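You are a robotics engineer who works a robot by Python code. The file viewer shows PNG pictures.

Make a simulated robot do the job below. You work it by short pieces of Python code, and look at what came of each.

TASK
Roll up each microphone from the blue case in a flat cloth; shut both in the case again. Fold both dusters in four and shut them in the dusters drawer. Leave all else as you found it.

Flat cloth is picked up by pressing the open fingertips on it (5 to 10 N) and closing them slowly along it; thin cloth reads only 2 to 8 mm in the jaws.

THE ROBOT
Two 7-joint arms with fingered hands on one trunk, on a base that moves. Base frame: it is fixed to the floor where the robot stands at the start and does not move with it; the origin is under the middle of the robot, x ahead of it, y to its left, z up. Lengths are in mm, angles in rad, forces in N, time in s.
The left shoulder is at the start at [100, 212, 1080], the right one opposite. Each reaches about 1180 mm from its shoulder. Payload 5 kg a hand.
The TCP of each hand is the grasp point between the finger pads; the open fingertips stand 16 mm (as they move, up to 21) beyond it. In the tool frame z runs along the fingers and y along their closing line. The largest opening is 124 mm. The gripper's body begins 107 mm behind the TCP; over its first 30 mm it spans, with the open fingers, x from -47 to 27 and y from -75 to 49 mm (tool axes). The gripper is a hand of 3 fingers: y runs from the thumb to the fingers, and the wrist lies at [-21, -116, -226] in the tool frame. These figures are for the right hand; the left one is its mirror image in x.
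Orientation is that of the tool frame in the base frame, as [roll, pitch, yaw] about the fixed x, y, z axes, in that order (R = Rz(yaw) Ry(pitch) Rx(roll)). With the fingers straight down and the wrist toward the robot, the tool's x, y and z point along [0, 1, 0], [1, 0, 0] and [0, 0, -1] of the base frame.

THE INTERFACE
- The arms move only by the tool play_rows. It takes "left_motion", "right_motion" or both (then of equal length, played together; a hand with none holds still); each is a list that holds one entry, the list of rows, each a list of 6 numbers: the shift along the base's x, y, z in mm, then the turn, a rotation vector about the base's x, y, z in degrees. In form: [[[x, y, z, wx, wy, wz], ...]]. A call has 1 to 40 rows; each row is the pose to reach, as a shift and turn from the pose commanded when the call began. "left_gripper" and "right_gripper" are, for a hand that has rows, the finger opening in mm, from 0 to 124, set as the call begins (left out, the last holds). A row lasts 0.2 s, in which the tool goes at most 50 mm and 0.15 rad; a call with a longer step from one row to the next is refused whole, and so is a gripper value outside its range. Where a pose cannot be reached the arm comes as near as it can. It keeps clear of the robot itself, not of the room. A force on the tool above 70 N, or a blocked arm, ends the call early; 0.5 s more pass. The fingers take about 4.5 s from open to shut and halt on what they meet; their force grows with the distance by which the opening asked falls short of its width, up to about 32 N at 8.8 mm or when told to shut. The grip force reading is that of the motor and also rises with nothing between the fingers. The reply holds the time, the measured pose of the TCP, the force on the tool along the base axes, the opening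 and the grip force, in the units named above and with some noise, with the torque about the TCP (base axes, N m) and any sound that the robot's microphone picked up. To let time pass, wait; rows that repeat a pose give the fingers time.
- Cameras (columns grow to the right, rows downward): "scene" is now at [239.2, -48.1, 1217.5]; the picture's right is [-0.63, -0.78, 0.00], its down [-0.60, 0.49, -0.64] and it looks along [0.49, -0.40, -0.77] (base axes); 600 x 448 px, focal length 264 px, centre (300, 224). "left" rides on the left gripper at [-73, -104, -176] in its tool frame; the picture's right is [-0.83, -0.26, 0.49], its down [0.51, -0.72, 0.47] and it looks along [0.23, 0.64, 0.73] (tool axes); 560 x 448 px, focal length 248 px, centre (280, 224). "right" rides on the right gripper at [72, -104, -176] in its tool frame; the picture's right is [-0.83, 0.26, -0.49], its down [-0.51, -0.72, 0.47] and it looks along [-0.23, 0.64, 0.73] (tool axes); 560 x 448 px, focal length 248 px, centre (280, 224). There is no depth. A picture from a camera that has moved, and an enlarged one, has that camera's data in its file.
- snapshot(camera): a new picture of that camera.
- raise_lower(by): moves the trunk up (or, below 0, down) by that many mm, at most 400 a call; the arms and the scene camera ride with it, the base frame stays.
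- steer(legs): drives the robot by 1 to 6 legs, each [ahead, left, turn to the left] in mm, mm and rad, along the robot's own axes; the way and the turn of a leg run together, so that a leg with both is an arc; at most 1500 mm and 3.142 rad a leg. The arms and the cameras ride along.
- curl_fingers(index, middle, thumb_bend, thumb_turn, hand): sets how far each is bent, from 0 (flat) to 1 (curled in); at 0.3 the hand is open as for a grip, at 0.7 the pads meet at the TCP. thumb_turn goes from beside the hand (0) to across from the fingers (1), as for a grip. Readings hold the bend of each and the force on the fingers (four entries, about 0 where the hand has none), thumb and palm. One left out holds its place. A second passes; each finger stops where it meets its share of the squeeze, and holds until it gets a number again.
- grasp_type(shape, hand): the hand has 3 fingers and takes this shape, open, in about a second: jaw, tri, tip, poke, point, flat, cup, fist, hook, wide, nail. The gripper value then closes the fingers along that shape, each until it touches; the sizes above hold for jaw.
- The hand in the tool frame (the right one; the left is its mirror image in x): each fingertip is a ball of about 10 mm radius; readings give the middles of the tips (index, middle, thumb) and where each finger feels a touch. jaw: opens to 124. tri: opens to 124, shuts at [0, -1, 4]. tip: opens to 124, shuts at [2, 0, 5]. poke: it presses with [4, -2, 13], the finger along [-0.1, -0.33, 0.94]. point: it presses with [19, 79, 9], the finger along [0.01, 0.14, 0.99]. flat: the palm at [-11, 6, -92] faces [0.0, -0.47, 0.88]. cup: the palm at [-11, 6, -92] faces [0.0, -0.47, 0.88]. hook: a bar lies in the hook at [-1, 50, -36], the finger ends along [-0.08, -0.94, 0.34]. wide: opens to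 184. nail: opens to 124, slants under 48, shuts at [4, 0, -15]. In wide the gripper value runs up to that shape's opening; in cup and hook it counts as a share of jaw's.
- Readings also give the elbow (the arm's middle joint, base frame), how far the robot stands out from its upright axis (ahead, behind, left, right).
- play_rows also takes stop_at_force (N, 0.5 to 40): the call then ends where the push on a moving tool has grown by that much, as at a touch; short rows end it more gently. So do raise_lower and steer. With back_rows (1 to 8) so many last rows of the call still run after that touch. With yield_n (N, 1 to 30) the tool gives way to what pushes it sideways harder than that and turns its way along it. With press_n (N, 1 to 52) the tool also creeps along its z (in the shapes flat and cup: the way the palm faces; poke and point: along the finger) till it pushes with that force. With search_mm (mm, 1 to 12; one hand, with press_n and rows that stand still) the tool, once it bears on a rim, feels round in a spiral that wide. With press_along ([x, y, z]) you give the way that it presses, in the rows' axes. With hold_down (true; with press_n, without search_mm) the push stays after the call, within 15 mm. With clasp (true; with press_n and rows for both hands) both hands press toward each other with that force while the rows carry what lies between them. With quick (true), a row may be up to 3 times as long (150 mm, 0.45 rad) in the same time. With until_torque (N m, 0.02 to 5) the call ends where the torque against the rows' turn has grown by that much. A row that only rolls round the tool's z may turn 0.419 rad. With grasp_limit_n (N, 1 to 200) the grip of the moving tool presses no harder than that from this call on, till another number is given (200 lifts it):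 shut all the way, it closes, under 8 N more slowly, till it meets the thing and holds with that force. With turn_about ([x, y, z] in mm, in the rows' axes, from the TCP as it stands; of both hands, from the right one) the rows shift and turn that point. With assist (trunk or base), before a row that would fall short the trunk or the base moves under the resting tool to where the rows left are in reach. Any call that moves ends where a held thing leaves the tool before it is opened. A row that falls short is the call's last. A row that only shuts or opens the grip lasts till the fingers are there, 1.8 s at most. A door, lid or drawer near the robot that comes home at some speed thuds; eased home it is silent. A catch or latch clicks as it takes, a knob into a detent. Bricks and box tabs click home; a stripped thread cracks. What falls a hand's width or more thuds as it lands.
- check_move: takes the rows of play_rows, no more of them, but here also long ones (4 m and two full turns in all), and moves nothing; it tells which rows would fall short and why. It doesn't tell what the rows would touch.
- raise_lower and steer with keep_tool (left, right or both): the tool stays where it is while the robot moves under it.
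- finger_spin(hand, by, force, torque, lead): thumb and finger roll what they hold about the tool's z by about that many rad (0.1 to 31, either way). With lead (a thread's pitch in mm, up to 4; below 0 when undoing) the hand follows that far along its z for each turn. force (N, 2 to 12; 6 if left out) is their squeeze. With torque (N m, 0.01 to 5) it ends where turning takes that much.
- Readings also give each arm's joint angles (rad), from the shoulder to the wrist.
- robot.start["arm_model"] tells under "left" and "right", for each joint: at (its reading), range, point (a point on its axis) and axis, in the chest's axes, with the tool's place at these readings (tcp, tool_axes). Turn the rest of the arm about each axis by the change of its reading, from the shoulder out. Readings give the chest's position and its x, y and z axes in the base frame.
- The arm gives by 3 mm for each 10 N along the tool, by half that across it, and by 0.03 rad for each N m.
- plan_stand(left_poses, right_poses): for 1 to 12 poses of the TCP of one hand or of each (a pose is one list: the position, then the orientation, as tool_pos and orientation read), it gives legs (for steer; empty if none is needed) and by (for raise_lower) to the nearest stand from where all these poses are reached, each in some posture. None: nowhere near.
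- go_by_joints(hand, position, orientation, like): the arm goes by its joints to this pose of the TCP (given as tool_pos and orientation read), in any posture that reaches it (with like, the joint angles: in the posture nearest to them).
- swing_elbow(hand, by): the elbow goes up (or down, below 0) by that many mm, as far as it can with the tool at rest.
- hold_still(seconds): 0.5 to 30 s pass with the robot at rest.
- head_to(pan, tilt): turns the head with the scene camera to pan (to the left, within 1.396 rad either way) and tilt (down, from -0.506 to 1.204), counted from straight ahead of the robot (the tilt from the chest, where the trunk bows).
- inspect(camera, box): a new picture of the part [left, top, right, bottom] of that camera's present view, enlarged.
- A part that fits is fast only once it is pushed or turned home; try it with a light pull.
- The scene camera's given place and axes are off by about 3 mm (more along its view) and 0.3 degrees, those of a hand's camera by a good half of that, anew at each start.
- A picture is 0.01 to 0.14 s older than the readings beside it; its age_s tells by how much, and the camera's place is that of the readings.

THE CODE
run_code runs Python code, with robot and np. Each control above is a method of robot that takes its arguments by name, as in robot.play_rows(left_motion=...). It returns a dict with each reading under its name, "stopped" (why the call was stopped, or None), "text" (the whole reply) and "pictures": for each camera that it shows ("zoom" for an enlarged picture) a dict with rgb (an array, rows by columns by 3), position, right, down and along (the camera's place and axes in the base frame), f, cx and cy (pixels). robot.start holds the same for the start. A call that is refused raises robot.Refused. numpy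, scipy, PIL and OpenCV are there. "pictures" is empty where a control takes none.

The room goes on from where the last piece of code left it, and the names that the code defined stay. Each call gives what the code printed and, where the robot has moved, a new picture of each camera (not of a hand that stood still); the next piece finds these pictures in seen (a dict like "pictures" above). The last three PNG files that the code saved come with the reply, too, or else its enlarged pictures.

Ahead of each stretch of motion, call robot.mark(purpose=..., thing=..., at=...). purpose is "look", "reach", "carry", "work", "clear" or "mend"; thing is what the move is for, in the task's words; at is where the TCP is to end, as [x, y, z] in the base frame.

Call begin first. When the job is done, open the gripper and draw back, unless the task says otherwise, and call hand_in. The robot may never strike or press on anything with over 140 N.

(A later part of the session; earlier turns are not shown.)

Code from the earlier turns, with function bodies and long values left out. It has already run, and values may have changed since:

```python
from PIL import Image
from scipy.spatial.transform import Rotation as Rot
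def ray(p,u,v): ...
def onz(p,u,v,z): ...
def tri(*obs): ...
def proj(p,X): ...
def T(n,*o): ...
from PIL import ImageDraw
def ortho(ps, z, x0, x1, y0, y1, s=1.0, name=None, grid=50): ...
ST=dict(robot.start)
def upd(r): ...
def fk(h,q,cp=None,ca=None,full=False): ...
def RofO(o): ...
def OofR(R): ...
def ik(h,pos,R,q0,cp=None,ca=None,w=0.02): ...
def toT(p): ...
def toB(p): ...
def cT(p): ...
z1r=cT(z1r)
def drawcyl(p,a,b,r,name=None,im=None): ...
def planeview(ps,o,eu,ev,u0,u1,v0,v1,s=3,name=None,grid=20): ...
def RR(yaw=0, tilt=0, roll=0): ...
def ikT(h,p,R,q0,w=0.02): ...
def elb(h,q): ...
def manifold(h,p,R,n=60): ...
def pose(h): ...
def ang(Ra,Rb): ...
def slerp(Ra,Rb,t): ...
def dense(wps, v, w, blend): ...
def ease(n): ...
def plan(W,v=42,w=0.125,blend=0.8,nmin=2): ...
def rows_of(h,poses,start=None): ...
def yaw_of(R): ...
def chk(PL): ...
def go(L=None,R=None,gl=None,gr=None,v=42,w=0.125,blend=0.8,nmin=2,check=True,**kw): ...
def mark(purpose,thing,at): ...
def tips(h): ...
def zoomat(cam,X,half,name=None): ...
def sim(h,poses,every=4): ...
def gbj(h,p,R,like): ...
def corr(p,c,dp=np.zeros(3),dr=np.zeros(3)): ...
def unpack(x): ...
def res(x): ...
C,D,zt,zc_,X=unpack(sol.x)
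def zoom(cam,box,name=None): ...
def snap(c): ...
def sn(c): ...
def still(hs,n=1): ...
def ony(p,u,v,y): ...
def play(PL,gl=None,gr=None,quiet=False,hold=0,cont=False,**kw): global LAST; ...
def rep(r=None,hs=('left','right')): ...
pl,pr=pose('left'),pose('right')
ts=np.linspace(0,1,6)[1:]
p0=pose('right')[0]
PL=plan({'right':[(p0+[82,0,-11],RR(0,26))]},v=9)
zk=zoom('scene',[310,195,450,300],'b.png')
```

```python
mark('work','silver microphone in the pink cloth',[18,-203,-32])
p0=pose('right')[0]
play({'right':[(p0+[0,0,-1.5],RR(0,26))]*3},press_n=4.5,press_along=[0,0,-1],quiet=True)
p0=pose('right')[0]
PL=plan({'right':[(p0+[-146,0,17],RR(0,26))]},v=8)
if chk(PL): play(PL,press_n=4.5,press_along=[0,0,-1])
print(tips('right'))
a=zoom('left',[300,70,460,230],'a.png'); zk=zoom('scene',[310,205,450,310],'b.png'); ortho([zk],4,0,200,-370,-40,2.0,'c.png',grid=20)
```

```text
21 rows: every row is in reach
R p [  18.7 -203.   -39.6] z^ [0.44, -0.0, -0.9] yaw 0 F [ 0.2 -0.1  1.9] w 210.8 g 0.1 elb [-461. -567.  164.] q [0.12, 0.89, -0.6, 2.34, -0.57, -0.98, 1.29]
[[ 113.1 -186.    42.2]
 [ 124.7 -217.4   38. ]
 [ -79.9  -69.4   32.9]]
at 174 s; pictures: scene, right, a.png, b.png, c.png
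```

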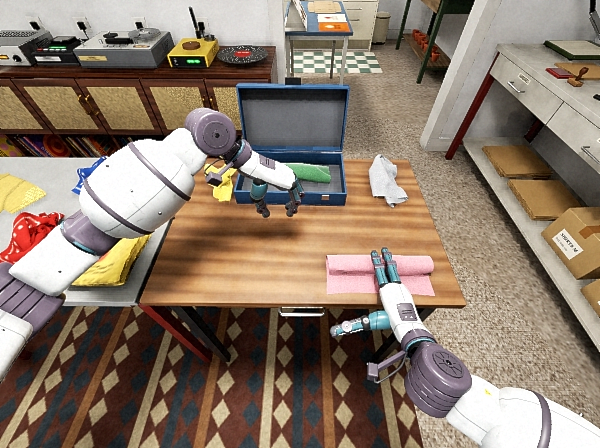

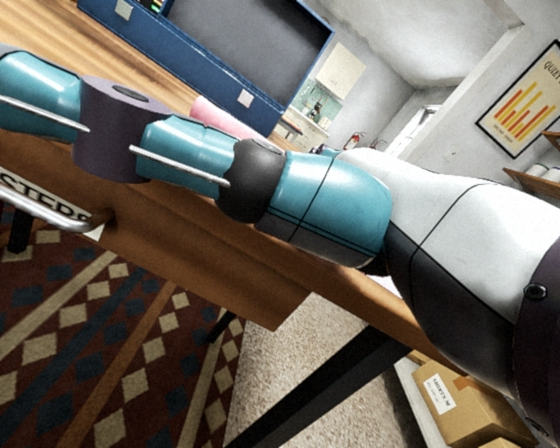

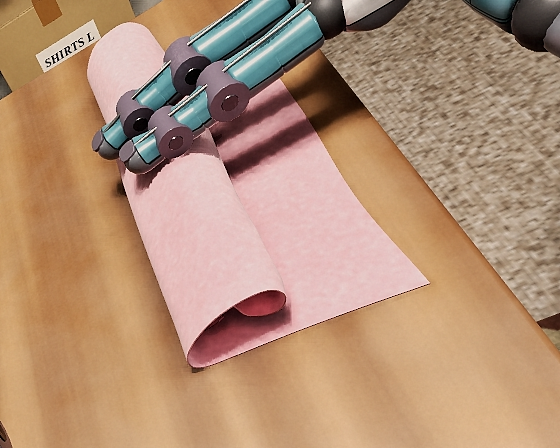

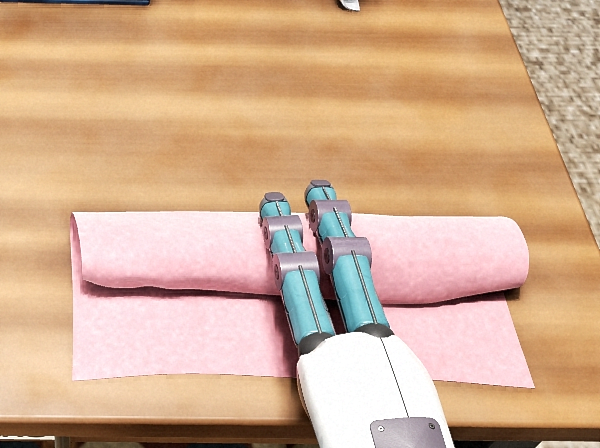

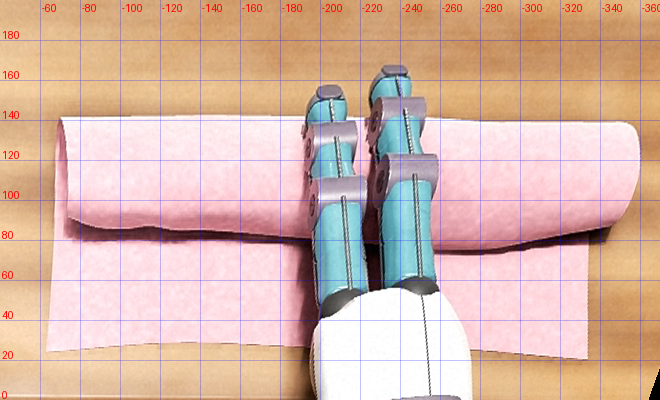

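```python
mark('work','silver microphone in the pink cloth',[90,-203,-48])
go(R=[([22,-203,-29],RR(0,26)),([90,-203,-32],RR(0,26)),([90,-203,-43],RR(0,26))],v=16,cont=True,blend=0.5)
zk=zoom('scene',[310,205,450,310],'b.png'); ortho([zk],4,0,200,-370,-40,2.0,'c.png',grid=20);a=zoom('left',[300,70,460,230],'a.png')
```

```text
(cont) stopped in row 4 (right hand): the held thing left the tool;
R p [  89.6 -202.7  -42.8] z^ [0.44, -0.0, -0.9] yaw 0 F [-0.2 -0.2  0.3] w 210.4 g 0.0 elb [-412. -549.  140.] q [0.28, 0.84, -0.61, 2.24, -0.43, -0.96, 1.2]
at 177 s; pictures: scene, right, b.png, c.png, a.png
```

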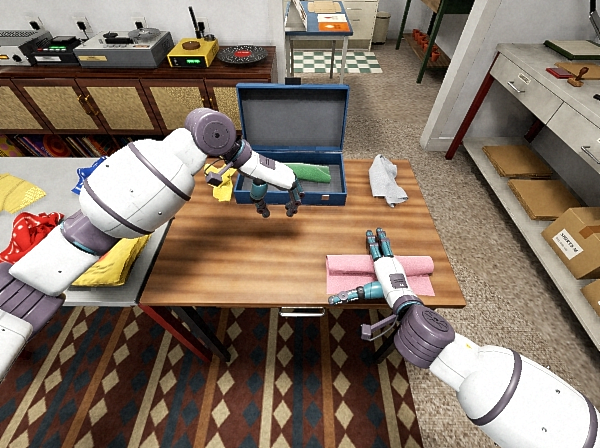

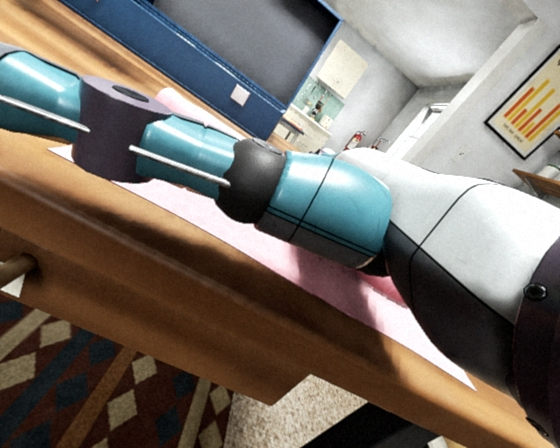

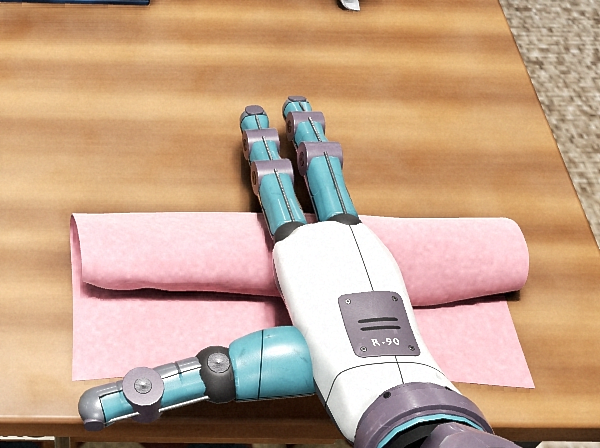

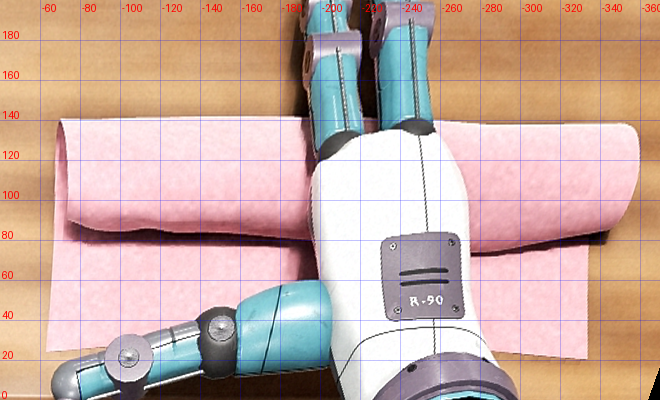

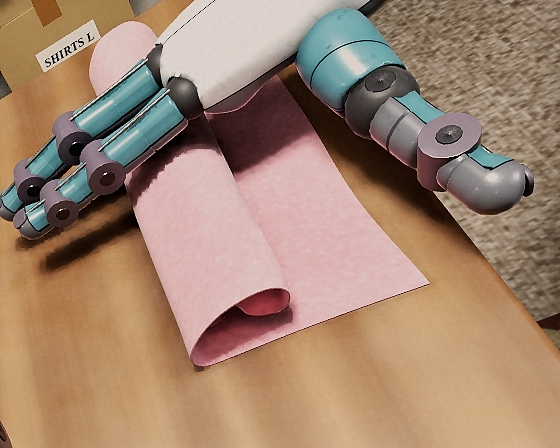

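```python
mark('work','silver microphone in the pink cloth',[-50,-203,-36])
p0=pose('right')[0]
play({'right':[(p0+[0,0,-5],RR(0,26))]*4},press_n=4.5,press_along=[0,0,-1])
p0=pose('right')[0]
PL=plan({'right':[(p0+[-140,0,14],RR(0,26))]},v=8)
if chk(PL): play(PL,press_n=4.5,press_along=[0,0,-1])
print(tips('right'))
a=zoom('left',[320,60,480,220],'a.png'); zk=zoom('scene',[310,225,450,330],'b.png'); ortho([zk],20,-30,150,-370,-40,2.0,'c.png',grid=20)
```

```text
R p [  89.2 -202.7  -52.4] z^ [0.44, 0.0, -0.9] yaw -0 F [0.2 0.1 4. ] w 211.0 g 0.0 elb [-417. -546.  137.] q [0.27, 0.83, -0.61, 2.22, -0.44, -0.93, 1.22]
20 rows: every row is in reach
R p [ -50.4 -202.7  -41.2] z^ [0.44, 0.0, -0.9] yaw 0 F [-0.  -0.9  3.9] w 210.9 g 0.2 elb [-529. -565.  183.] q [-0.1, 0.88, -0.53, 2.41, -0.73, -0.95, 1.34]
[[  43.1 -186.2   40.3]
 [  55.7 -216.6   34.9]
 [-149.2  -69.6   32. ]]
at 183 s; pictures: scene, right, a.png, b.png, c.png
```

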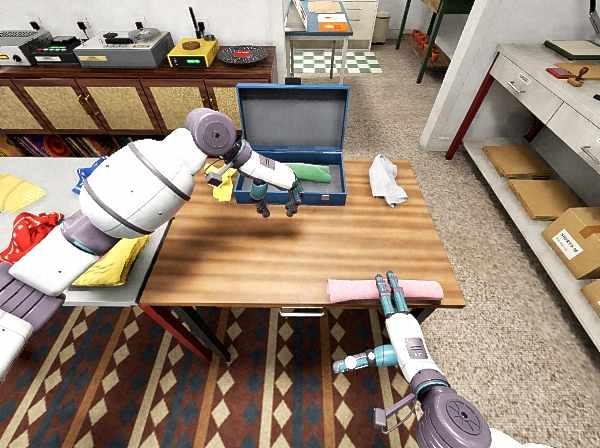

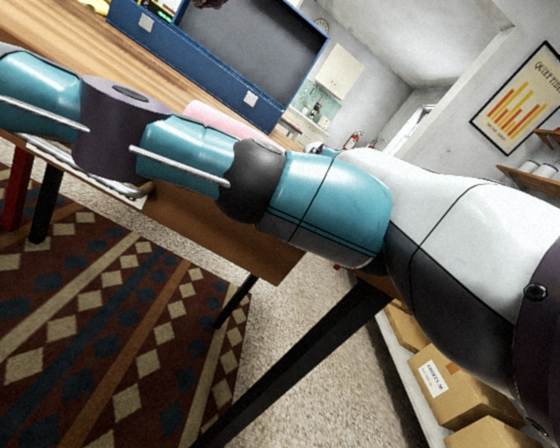

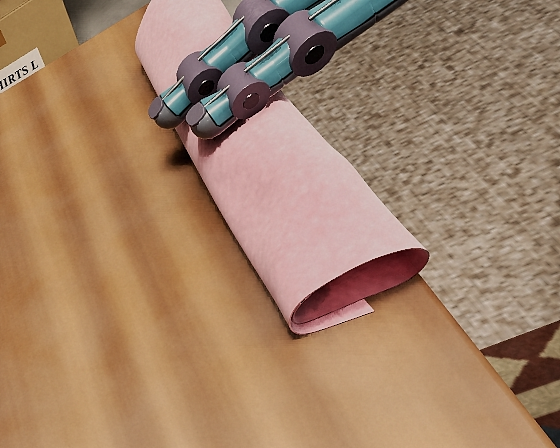

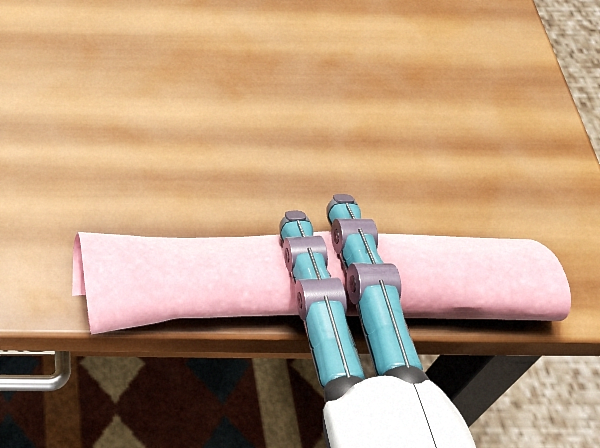

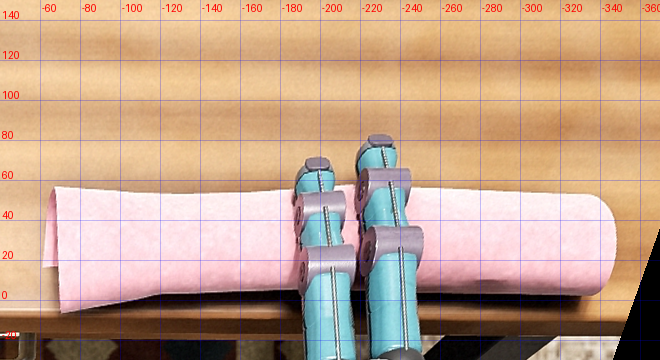

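```python
mark('reach','rolled silver microphone',[62,-203,78])
PL=plan({'right':[([-46,-203,-22],RR(0,26)),([30,-203,12],RR(0,18)),([66,-203,76],RR(0,-3))]},v=26,blend=0.7)
if chk(PL):
    play(PL,cont=True)
    r=upd(robot.grasp_type(shape='jaw',hand='right')); rep(r,['right'])
    zk=zoom('scene',[310,225,450,330]); ortho([zk],20,-30,150,-370,-40,2.0,'c.png',grid=20)
    ortho([snap('right')],20,-30,150,-370,-40,2.0,'b.png',grid=20)
    zk=zoom('scene',[225,130,365,235]); ortho([zk],28,320,560,-160,220,2.0,'a.png',grid=20)
```

```text
9 rows: every row is in reach
(cont) stopped in row 4 (right hand): the held thing left the tool;
R p [  66.6 -203.    75.8] z^ [-0.05, -0.0, -1.0] yaw -0 F [-0.4 -0.   0.1] w 209.6 g 0.1 elb [-294. -556.  165.] q [0.64, 0.85, -0.51, 2.4, 0.45, -1.59, 0.89]
R p [  66.4 -202.9   75.8] z^ [-0.05, -0.0, -1.0] yaw -0 F [-0.4 -0.4 -0.2] w 122.7 g 0.0 elb [-294. -556.  165.] q [0.64, 0.85, -0.51, 2.4, 0.45, -1.59, 0.89]
at 188 s; pictures: scene, right, c.png, b.png, a.png
```

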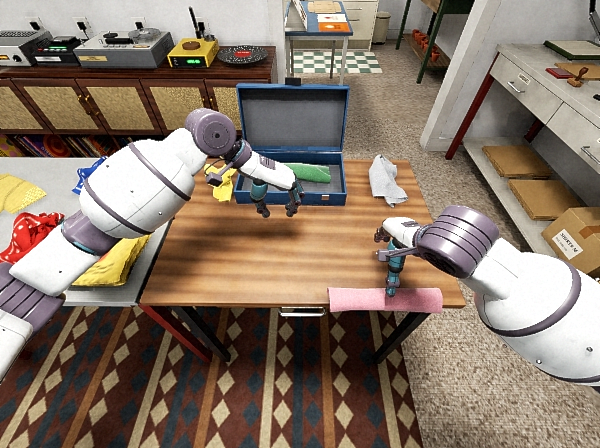

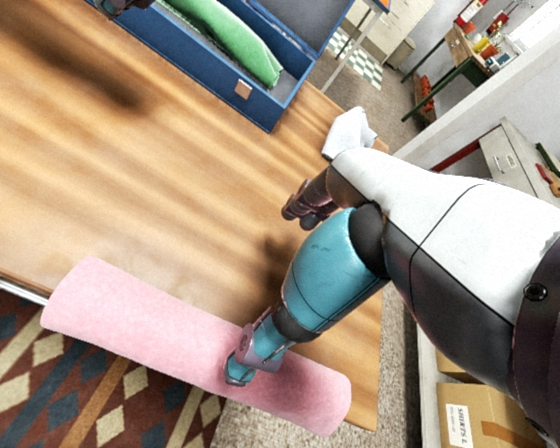

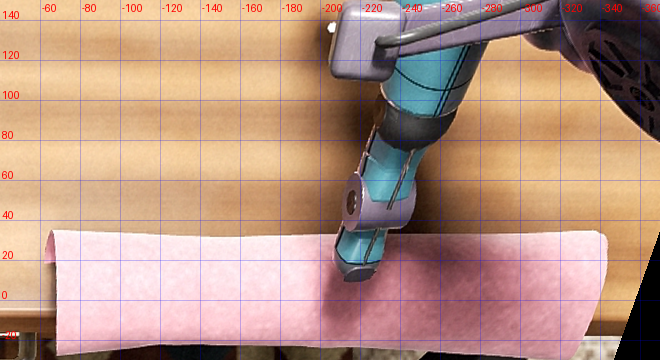

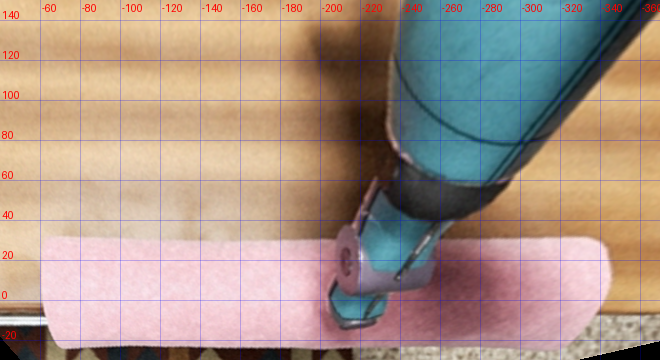

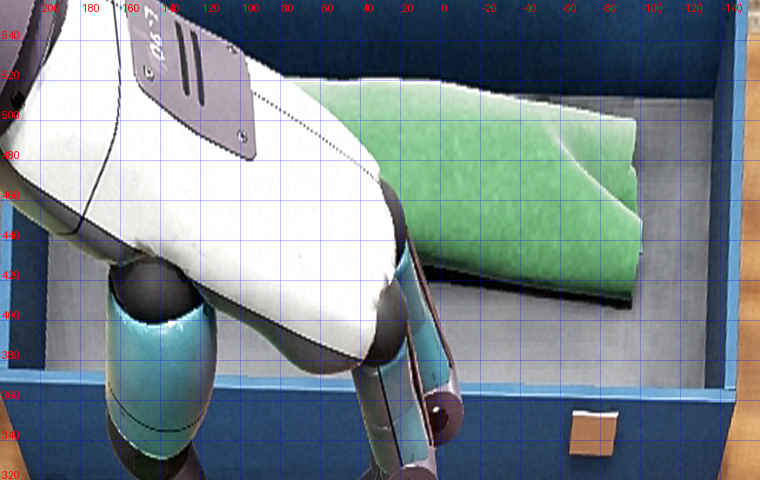

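```python
mark('reach','rolled silver microphone',[16,-203,17])
s=snap('scene'); print(ST['clock'])
PL=plan({'right':[([24,-203,56],RR(0,-2,8)),([16,-203,38],RR(0,0,6)),([16,-203,17.5],RR(0,0,3))]},v=16,blend=0.7)
if chk(PL):
    play(PL,gr=84)
    zk=zoom('scene',[310,225,450,330],'a.png')
    play(still(['right']),gr=15,grasp_limit_n=18)
    zk=zoom('scene',[310,225,450,330],'b.png')
```

```text
187.5
8 rows: every row is in reach
R p [  15.9 -202.9   17. ] z^ [-0.01, 0.06, -1.0] yaw 0 F [ 0.1 -0.3  0.3] w 84.2 g 0.1 elb [-378. -574.  168.] q [0.37, 0.9, -0.47, 2.44, 0.3, -1.36, 0.95]
R p [  16.1 -203.1   16.7] z^ [-0.01, 0.06, -1.0] yaw 0 F [ 0.3 -0.2  0.2] w 26.9 g 18.4 elb [-378. -574.  168.] q [0.37, 0.9, -0.47, 2.44, 0.3, -1.36, 0.95]
at 191 s; pictures: scene, right, a.png, b.png
```

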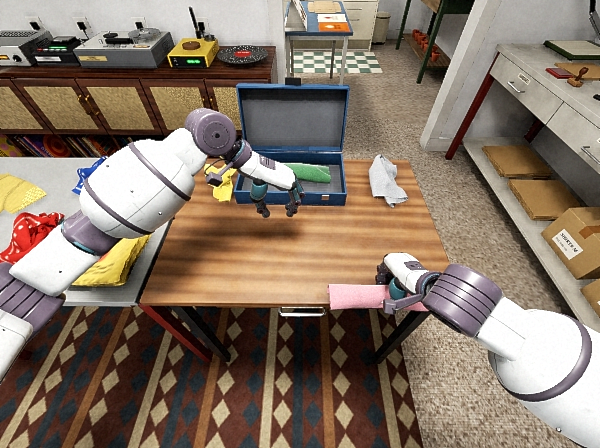

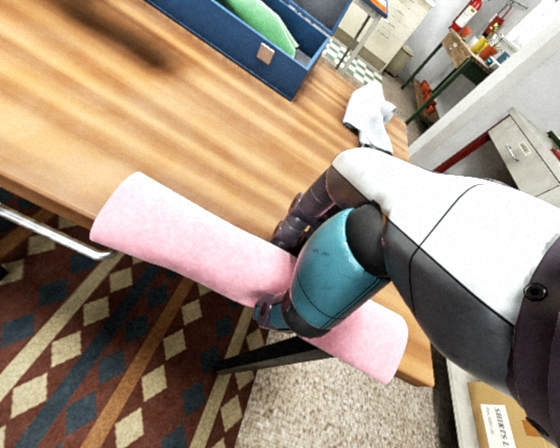

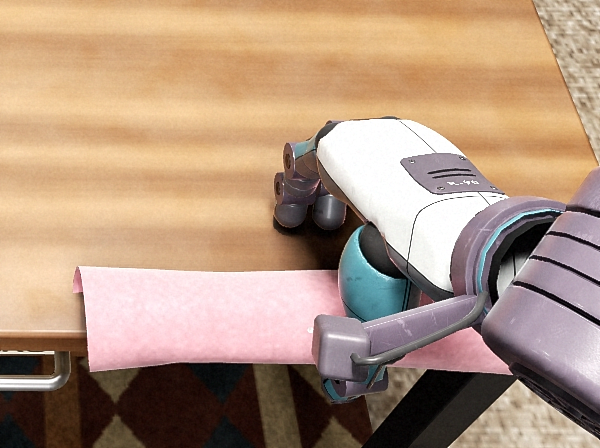

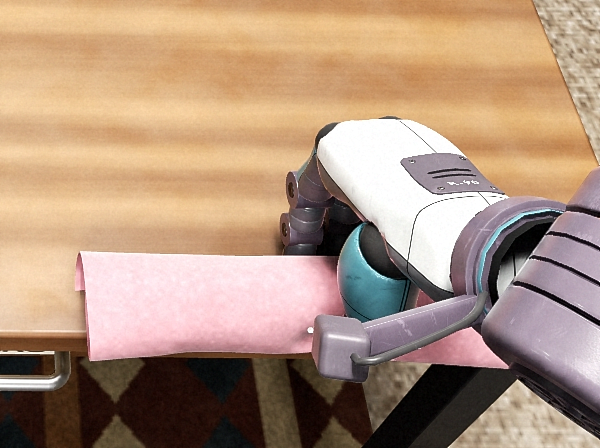

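```python
mark('carry','rolled silver microphone',[392,30,100])
go(R=[([26,-203,23],RR(0,0,3)),([55,-200,36],RR(0,0,3))],v=10)
assert ST['right_force'][2]<-1.6
go(R=[([110,-180,62],RR(0,0,3)),([270,-10,108],RR(-1,-2,3)),([391,30,104],RR(-1.7,-3,3))],L=[([230,230,170],RR(-60)),([330,330,230],RR(-45,15))],v=32,blend=1.5)
zk=zoom('scene',[200,60,400,210],'a.png'); a=zoom('left',[280,60,520,300],'b.png')
```

```text
R p [  55.3 -200.1   36. ] z^ [0.0, 0.05, -1.0] yaw -0 F [-1.7 -0.1 -2.3] w 25.6 g 17.8 elb [-341. -561.  157.] q [0.49, 0.87, -0.48, 2.4, 0.35, -1.42, 0.92]
L p [330.4 329.8 230.7] z^ [0.18, -0.18, -0.97] yaw -45 F [ 0.  -0.1  0.1] w 37.7 g 0.1 elb [-174.  582.  267.] q [1.13, 0.9, -0.45, 1.65, 1.45, -1.13, -0.43]
R p [390.4  29.9 104.5] z^ [-0.05, 0.05, -1.0] yaw -2 F [-1.7  0.  -2.1] w 25.6 g 17.9 elb [ -29. -270.  179.] q [1.25, 0.18, -0.72, 1.47, 0.31, -1.52, 0.74]
at 198 s; pictures: scene, right, left, a.png, b.png
```

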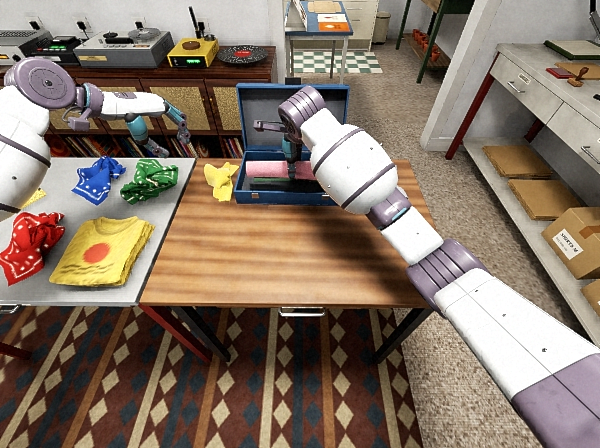

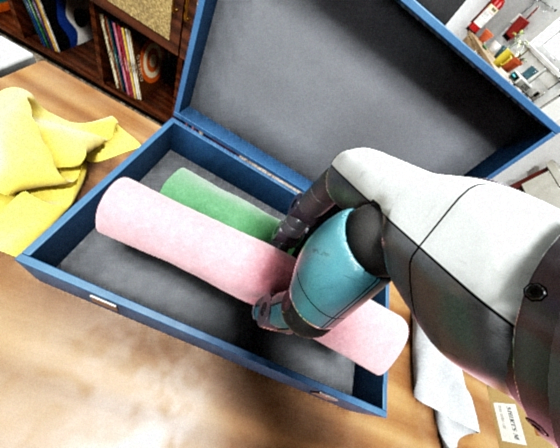

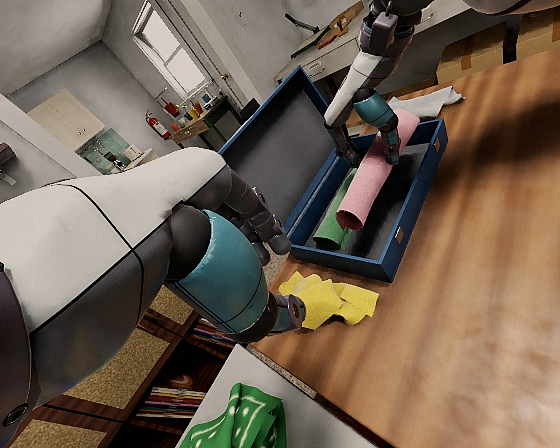

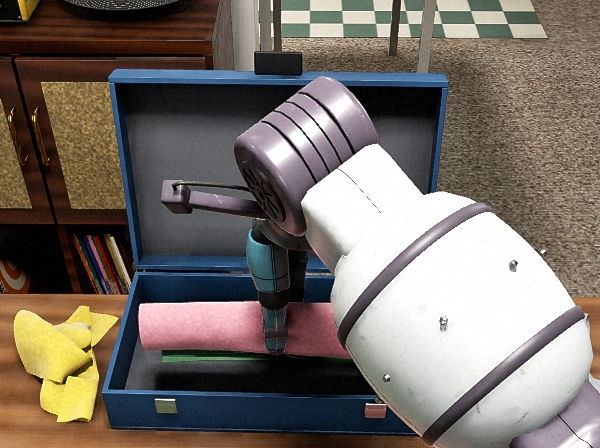

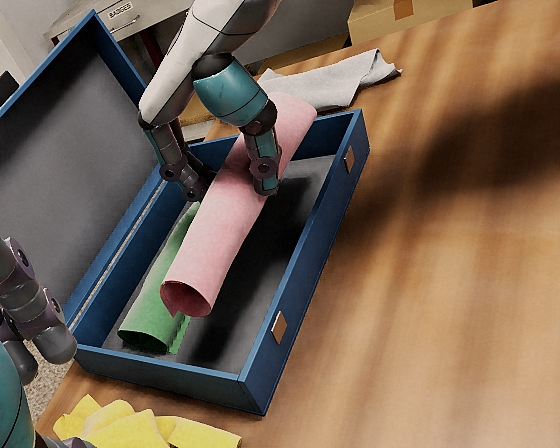

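```python
mark('carry','rolled silver microphone',[397,30,23])
go(R=[([389,30,62],RR(-1.7,-3,3)),([396,30,35],RR(-1.7,-3,3))],v=14)
go(R=[([397,30,15],RR(-1.7,-3,3))],v=3,stop_at_force=3.0)
a=zoom('left',[290,90,470,290],'b.png')
```

```text
R p [396.3  30.7  35.2] z^ [-0.05, 0.05, -1.0] yaw -2 F [-2.  -0.1 -2.1] w 25.6 g 18.1 elb [ -45. -268.  160.] q [1.2, 0.18, -0.75, 1.39, 0.28, -1.4, 0.75]
STOPPED: stopped in row 7 (right hand): the force on the tool changed by as much as was asked; the commanded pose now l
R p [396.8  29.7  23.5] z^ [-0.05, 0.05, -1.0] yaw -2 F [-1.2  0.2 -1.5] w 25.7 g 18.1 elb [ -48. -267.  156.] q [1.19, 0.18, -0.75, 1.38, 0.27, -1.38, 0.74]
at 202 s; pictures: scene, right, b.png
```

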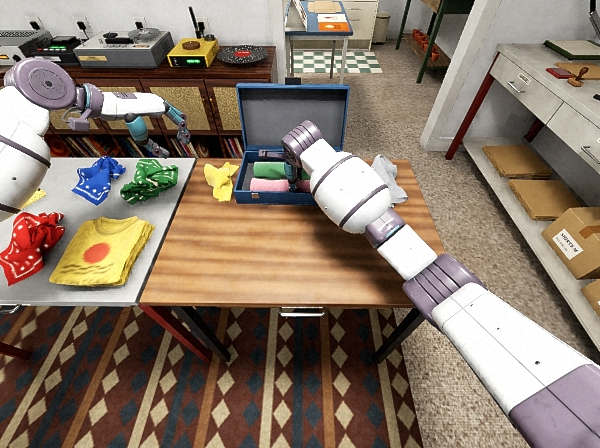

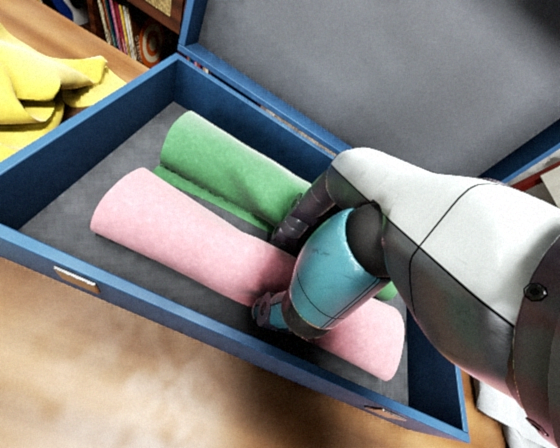

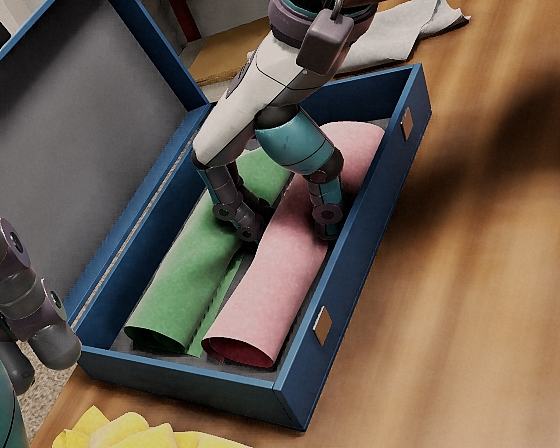

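```python
mark('clear','rolled silver microphone',[380,10,110])
p0,Rr=pose('right')
play({'right':[(p0+np.array([-1.5,0,2.5])*t,Rr) for t in np.linspace(0,1,6)[1:]]},gr=48,cont=True)
go(R=[([395,30,68],RR(-1.7,-3,3)),([385,20,108],RR(-1.7,0,3))],v=14,cont=True)
a=zoom('left',[290,90,470,290],'b.png')
```

```text
R p [395.5  29.8  25.5] z^ [-0.05, 0.05, -1.0] yaw -2 F [ 0.1 -0.3  0. ] w 48.2 g 0.1 elb [ -48. -268.  156.] q [1.19, 0.18, -0.75, 1.39, 0.28, -1.39, 0.74]
R p [385.   20.4 108. ] z^ [-0.0, 0.06, -1.0] yaw -2 F [ 0.  -0.2  0. ] w 48.2 g 0.0 elb [ -40. -282.  169.] q [1.22, 0.21, -0.71, 1.54, 0.29, -1.51, 0.74]
at 206 s; pictures: scene, right, b.png
```

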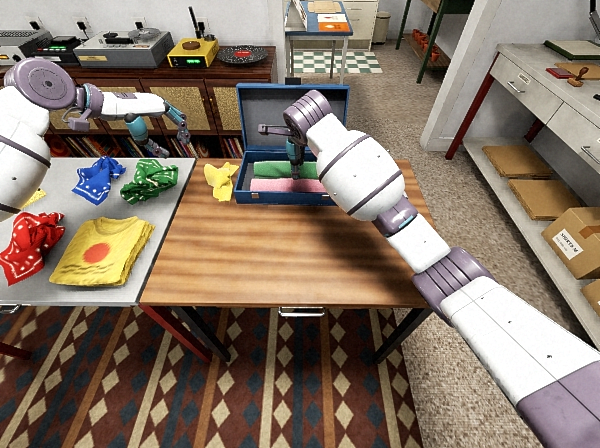

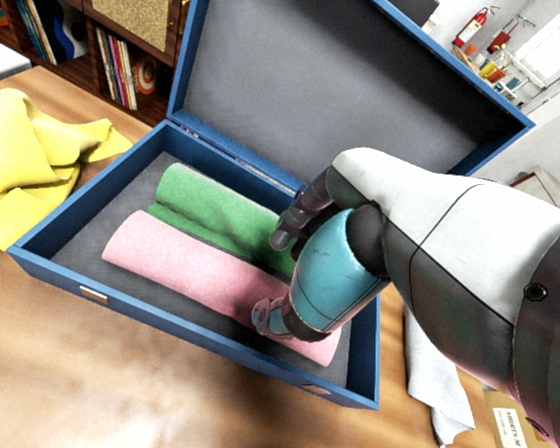

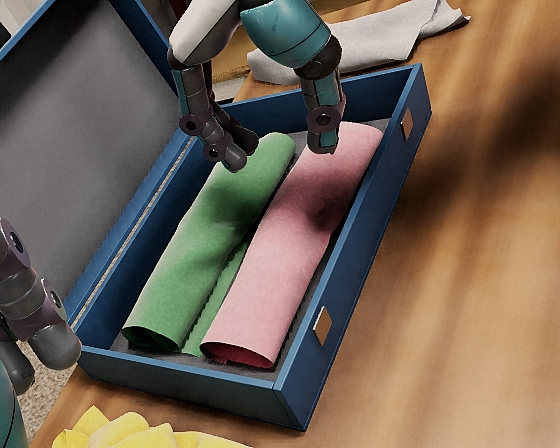

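```python
a=zoom('left',[308,215,368,263],'a.png'); b=zoom('right',[380,0,560,144],'b.png'); c=zoom('scene',[230,65,360,162],'c.png')
```

```text
at 206 s; pictures: a.png, b.png, c.png
```

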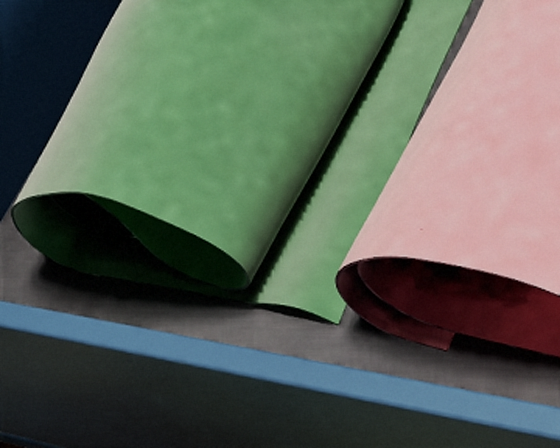

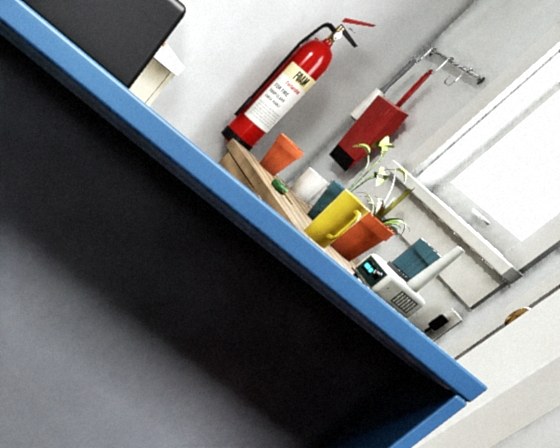

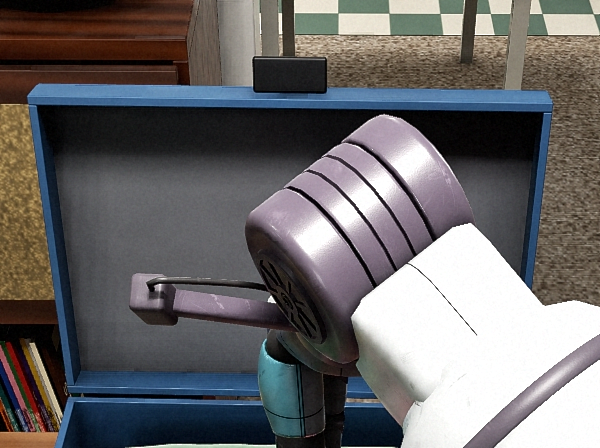

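```python
d=zoom('left',[200,50,340,190],'a.png')
print('lid TR rim',tri((c,552,104),(b,487,388)))
print('tab tip R',tri((c,327,60),(b,185,9)))
print('tab root R',tri((c,326,93),(b,131,86)))
for z in (262,): print(onz(c,552,93,z),onz(c,28,97,z))
def showpts(p,Xs,name):
    I=Image.fromarray(p['rgb']);dd=ImageDraw.Draw(I)
    for i,X in enumerate(Xs):
        u,v=proj(p,X);dd.ellipse([u-3,v-3,u+3,v+3],outline=(255,0,0));dd.text((u+4,v-10),str(i),fill=(255,255,0))
    I.save(name)
e=zoom('right',[150,60,270,156],'b.png')
```

```text
lid TR rim (array([ 578.3, -146.8,  268.9]), array([0.2, 0.2]))
tab tip R (array([603.7,   4. , 286.8]), array([1.3, 1.3]))
tab root R (array([597.3,   4.3, 268.1]), array([0.8, 0.8]))
[ 611.2 -151.7  262. ] [603.2 207.2 262. ]
at 206 s; pictures: a.png, b.png
```

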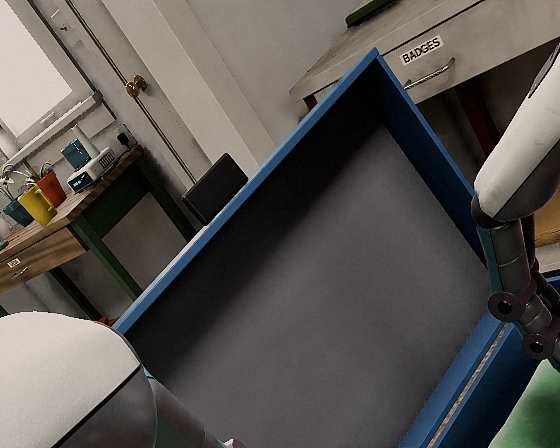

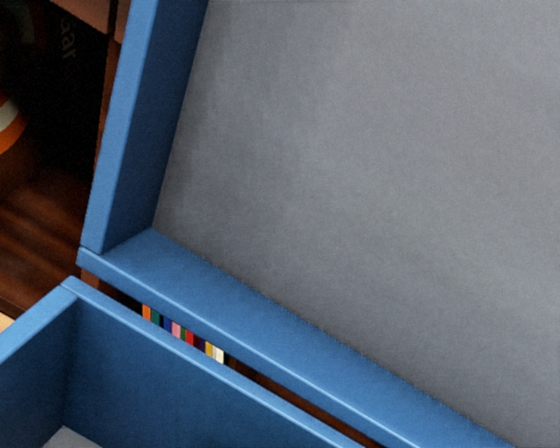

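```python
print('lid TR rim',tri((c,552,104),(b,487,388),(d,375,47)))
print('tab tip R',tri((c,327,60),(b,185,9),(d,227,152)))
print('tab root R',tri((c,326,93),(b,131,86),(d,247,178)))
print('tab tip L',tri((c,252,59),(d,183,198)))
print('tab root L',tri((c,253,92),(d,205,226)))
print('lid TL rim',tri((c,27,99),(corr(z1r,C['r']),0,0))[0] if 0 else '')
print('lid BL rim',tri((c,67,396),(e,77,261)))
print('case BL',tri((c,70,398),(e,72,276)))
print('lid inner BL',tri((c,80,371),(e,153,229)))
print('lid inner TR',tri((c,537,150),(d,385,124)))
```

```text
lid TR rim (array([ 581.8, -147.6,  269.7]), array([2.2, 1.5, 3.4]))
tab tip R (array([605.1,   3.9, 287.9]), array([2.5, 0.9, 2.6]))
tab root R (array([601.9,   4. , 268.4]), array([2.6, 0.2, 2.8]))
tab tip L (array([605.8,  53.6, 288. ]), array([2.2, 2.2]))
tab root L (array([604.1,  53.7, 267.5]), array([2.1, 2.1]))
lid TL rim 
lid BL rim (array([551.7, 206.7,  58.5]), array([0.6, 0.6]))
case BL (array([536.3, 200.6,  67. ]), array([0.2, 0.2]))
lid inner BL (array([574.7, 197.7,  64.4]), array([0.7, 0.7]))
lid inner TR (array([ 607.2, -146.2,  223.6]), array([1.2, 1.2]))
at 206 s; pictures: none, as the robot has not moved
```

```python
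HG=np.array([546.,29,59]); RC=Rot.from_euler('z',-1.7,degrees=True).as_matrix()
def lidpose(phi,tau,r=229,n=6,dy=-3):
    f=np.radians(phi); er=np.array([-np.cos(f),0,np.sin(f)]); en=np.array([np.sin(f),0,np.cos(f)])
    Rr=RR(-1.7,tau); th=HG+RC@(er*r+en*n+np.array([0,dy,0]))
    return th-Rr@np.array([0,-24,3.5]),Rr
arcw=[lidpose(96.5,3,222),lidpose(88,5,225),lidpose(78,10,229),lidpose(65,18),lidpose(50,27),lidpose(35,36),lidpose(20,44),lidpose(8,50),lidpose(0,52)]
for p,Rr in arcw: print(p)
p0,Rs=arcw[0]
PL=plan({'left':[([480,130,340],RR(-15,12)),(p0+[-6,0,45],RR(-1.7,5))],'right':[([330,-150,150],RR(15)),([300,-330,190],RR(35))]},v=40,blend=1.5)
sim('left',PL['left']+arcw,2); chk(PL)
print(robot.check_move(left_motion=[rows_of('left',PL['left']+arcw)])['text'])
```

```text
[600.8  24.4 283.6]
[567.6  25.4 289.7]
[527.2  26.6 291.9]
[476.3  28.1 279.8]
[423.2  29.6 252.3]
[379.2  30.9 212.2]
[347.7  31.9 162.2]
[332.8  32.3 117.4]
[329.   32.4  86.1]
0 [335.5 323.1 233.7] [1.15, 0.89, -0.46, 1.65, 1.42, -1.13, -0.4] [-169.  578.  267.] 0.0
2 [373.  273.  261.3] [1.26, 0.79, -0.53, 1.65, 1.21, -1.15, -0.16] [-122.  545.  270.] 0.0
4 [415.8 215.8 292.8] [1.38, 0.66, -0.6, 1.61, 0.99, -1.22, 0.08] [-66. 496. 280.] 0.0
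6 [459.2 158.7 322.8] [1.49, 0.52, -0.67, 1.52, 0.8, -1.29, 0.27] [-14. 437. 302.] 0.0
8 [509.3 103.7 335.7] [1.6, 0.37, -0.74, 1.33, 0.66, -1.33, 0.39] [ 31. 367. 334.] 0.0
10 [566.1  50.8 331.5] [1.72, 0.18, -0.79, 1.0, 0.58, -1.3, 0.45] [ 64. 280. 380.] 0.0
12 [594.8  24.4 328.6] [1.8, 0.07, -0.8, 0.76, 0.55, -1.25, 0.46] [ 74. 225. 416.] 0.0
14 [567.6  25.4 289.7] [1.7, 0.13, -0.82, 0.95, 0.52, -1.29, 0.52] [ 64. 255. 369.] 0.0
16 [476.3  28.1 279.8] [1.48, 0.32, -0.83, 1.52, 0.32, -1.34, 0.75] [ 15. 343. 276.] 0.0
18 [379.2  30.9 212.2] [1.18, 0.46, -0.89, 1.89, -0.12, -1.21, 0.99] [-80. 404. 176.] 0.0
20 [332.8  32.3 117.4] [0.93, 0.5, -0.95, 1.9, -0.65, -1.01, 1.29] [-168.  419.  111.] 0.0
21 [329.   32.4  86.1] [0.89, 0.49, -0.96, 1.85, -0.78, -0.96, 1.39] [-183.  415.  100.] 0.0
13 rows: every row is in reach
left hand would fall short: row 18, 19, 20, 21, 22 (row 18: the arm would meet the other arm; short by 22.0 mm and 0.052 rad; another posture of the arm reaches the last pose; with assist the robot looks for a place from which the rows are in reach)
left fingertips at the last pose, as now bent (base frame): [[884.0, -387.0, 909.0], [887.0, -364.0, 909.0], [847.0, -374.0, 861.0]]
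at 206 s; pictures: scene
```

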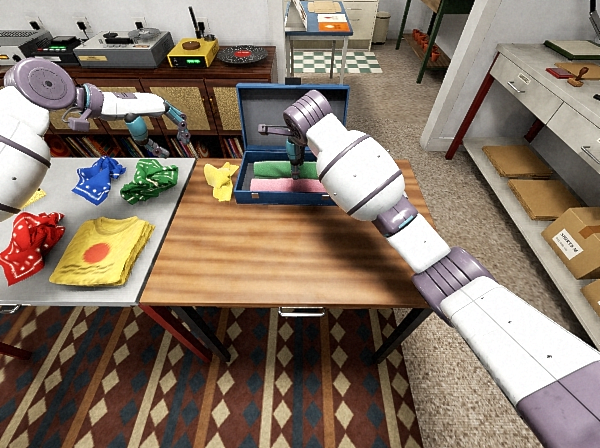

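```python
mark('reach','lid of the blue case',p0+[-3,0,32])
go(L=[([480,130,345],RR(-15,12)),(p0+[-3,0,32],RR(-1.7,4))],R=[([330,-150,150],RR(15)),([300,-330,190],RR(35))],gl=27,gr=44,v=40,blend=1.5)
a=zoom('left',[220,180,400,360],'a.png'); c=zoom('scene',[250,40,330,100],'c.png'); b=snap('right')
print(tips('left'))
```

```text
L p [597.   24.4 315.9] z^ [0.07, -0.0, -1.0] yaw -2 F [-0.3  0.4  0.1] w 26.9 g 0.0 elb [ 74. 219. 418.] q [1.8, 0.06, -0.81, 0.72, 0.56, -1.24, 0.44]
R p [ 299.3 -330.1  190.5] z^ [0.01, -0.0, -1.0] yaw 35 F [0.1 0.  0.1] w 43.9 g 0.0 elb [-168. -553.  239.] q [1.08, 0.84, -0.38, 1.73, 1.14, -1.38, -0.17]
[[619.5  16.2 312.5]
 [620.6  38.1 312.3]
 [573.1  25.3 311.4]]
at 209 s; pictures: scene, right, left, a.png, c.png
```

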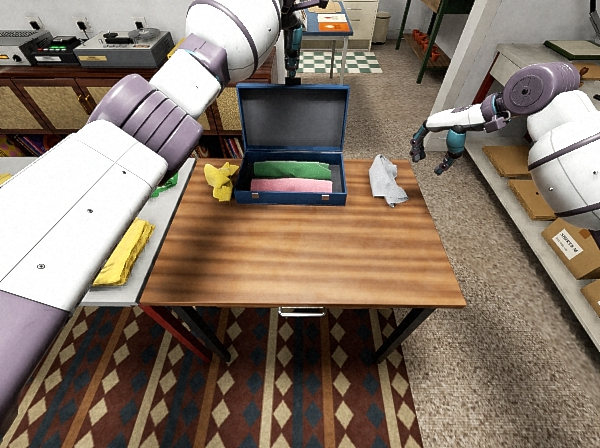

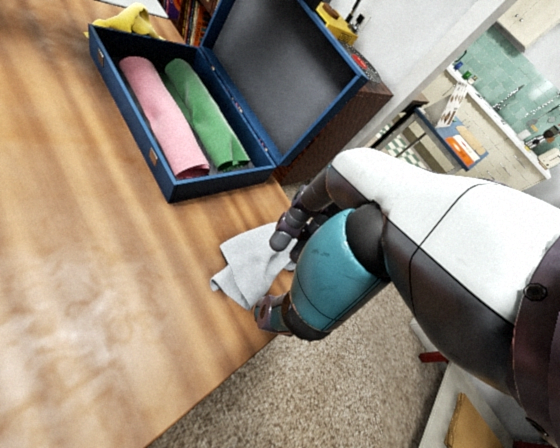

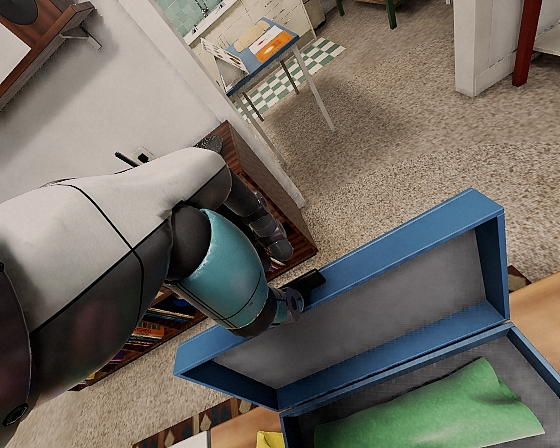

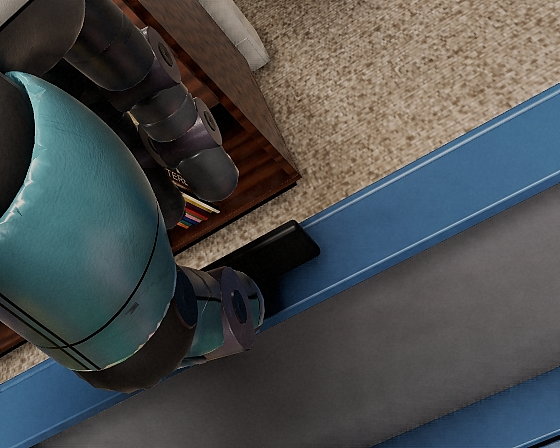

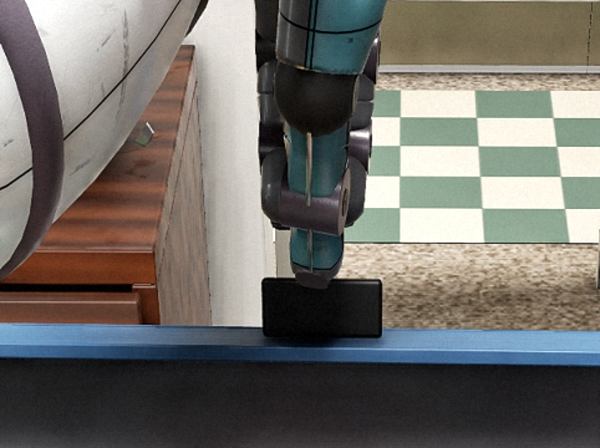

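```python
print(ony(a,293,222,4),ony(a,299,226,4),ony(a,320,254,4)); print(tri((a,298,225),(c,382,282)),tri((a,320,254),(c,382,336)))
b=zoom('right',[165,115,265,195],'b.png'); zk=zoom('scene',[230,135,360,215],'c.png')
```

```text
[607.7   4.  277.5] [609.1   4.  270.4] [602.2   4.  255.2]
(array([599.3,   1.6, 288. ]), array([1.3, 1.3])) (array([595.1,   2. , 268.7]), array([0.8, 0.8]))
at 209 s; pictures: b.png, c.png
```

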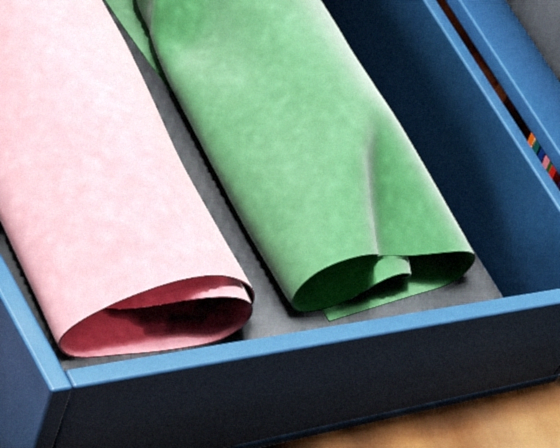

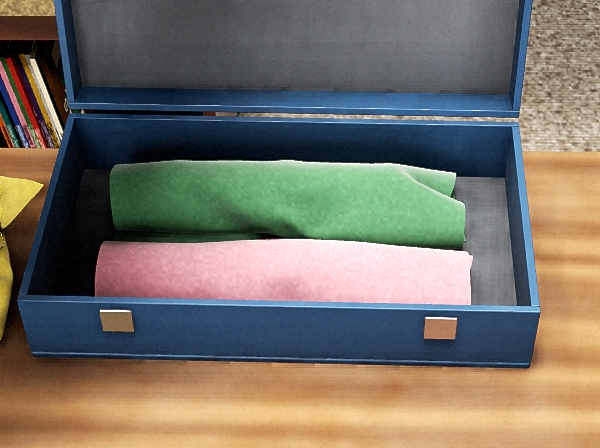

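```python
HG=np.array([544.,29,59])
arcw=[lidpose(97,3,222),lidpose(88,5,225),lidpose(78,10,229),lidpose(65,18),lidpose(50,27),lidpose(35,36),lidpose(20,44),lidpose(8,50),lidpose(0,52)]
go(L=[arcw[0]],v=10,stop_at_force=4)
assert not LAST['stopped']
mark('work','lid of the blue case',arcw[3][0])
go(L=arcw[1:4],v=12)
c=zoom('scene',[225,40,375,152],'c.png'); b=zoom('right',[60,0,380,256],'b.png'); print(ST['left_finger forces'])
```

```text
L p [601.3  23.8 284.1] z^ [0.06, -0.0, -1.0] yaw -2 F [-0.6  0.5  1.1] w 26.9 g 0.1 elb [ 72. 213. 407.] q [1.78, 0.04, -0.81, 0.68, 0.55, -1.2, 0.44]
L p [473.4  28.4 279.4] z^ [0.31, -0.01, -0.95] yaw -2 F [0.1 0.4 0.7] w 26.9 g 0.0 elb [ 15. 349. 281.] q [1.49, 0.34, -0.86, 1.52, 0.34, -1.34, 0.77]
[0.8, 0.3, 0.0, 0.1, 0.0, 0.0]
at 214 s; pictures: scene, left, c.png, b.png
```

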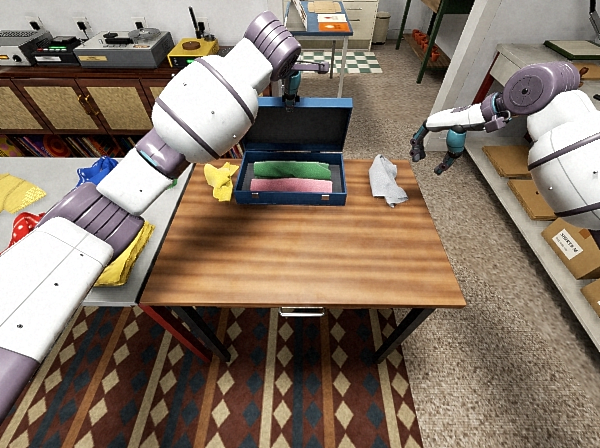

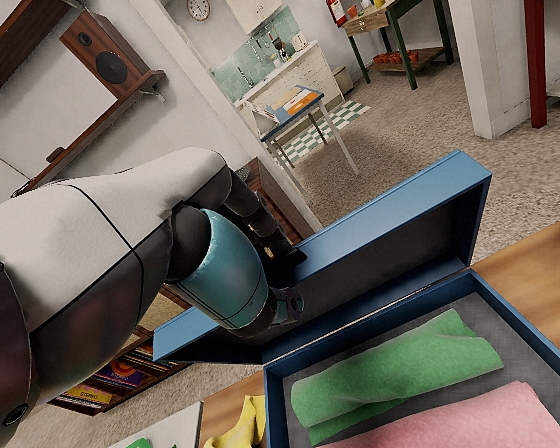

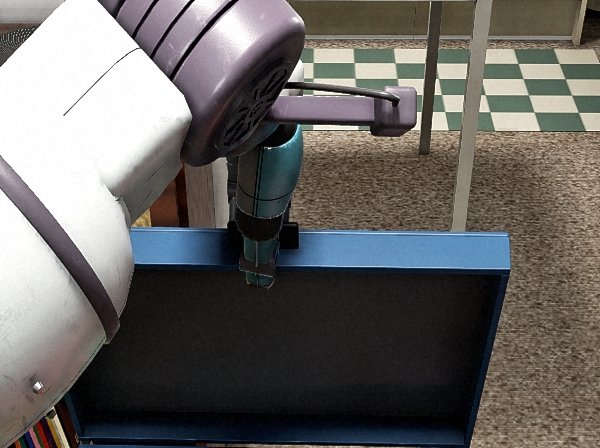

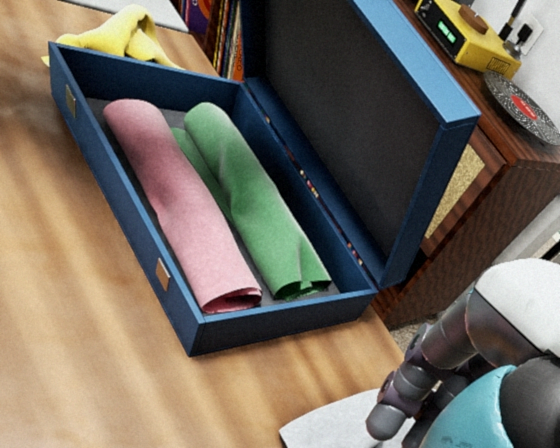

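```python
mark('work','lid of the blue case',lidpose(10,49)[0])
go(L=[lidpose(57,23),lidpose(50,27),lidpose(42,32),lidpose(35,36),lidpose(27,40),lidpose(20,44),lidpose(10,49)],v=15)
c=zoom('scene',[225,110,375,222],'c.png'); b=zoom('right',[60,0,340,224],'b.png'); print(ST['left_finger forces'])
```

```text
L p [330.9  32.1 126. ] z^ [0.76, -0.03, -0.65] yaw -2 F [-5.8 -0.5  0.6] w 27.7 g 0.1 elb [-159.  426.  121.] q [0.96, 0.51, -0.97, 1.92, -0.61, -1.03, 1.29]
[5.5, 0.6, 0.1, 0.1, 0.0, 0.0]
at 218 s; pictures: scene, left, c.png, b.png
```

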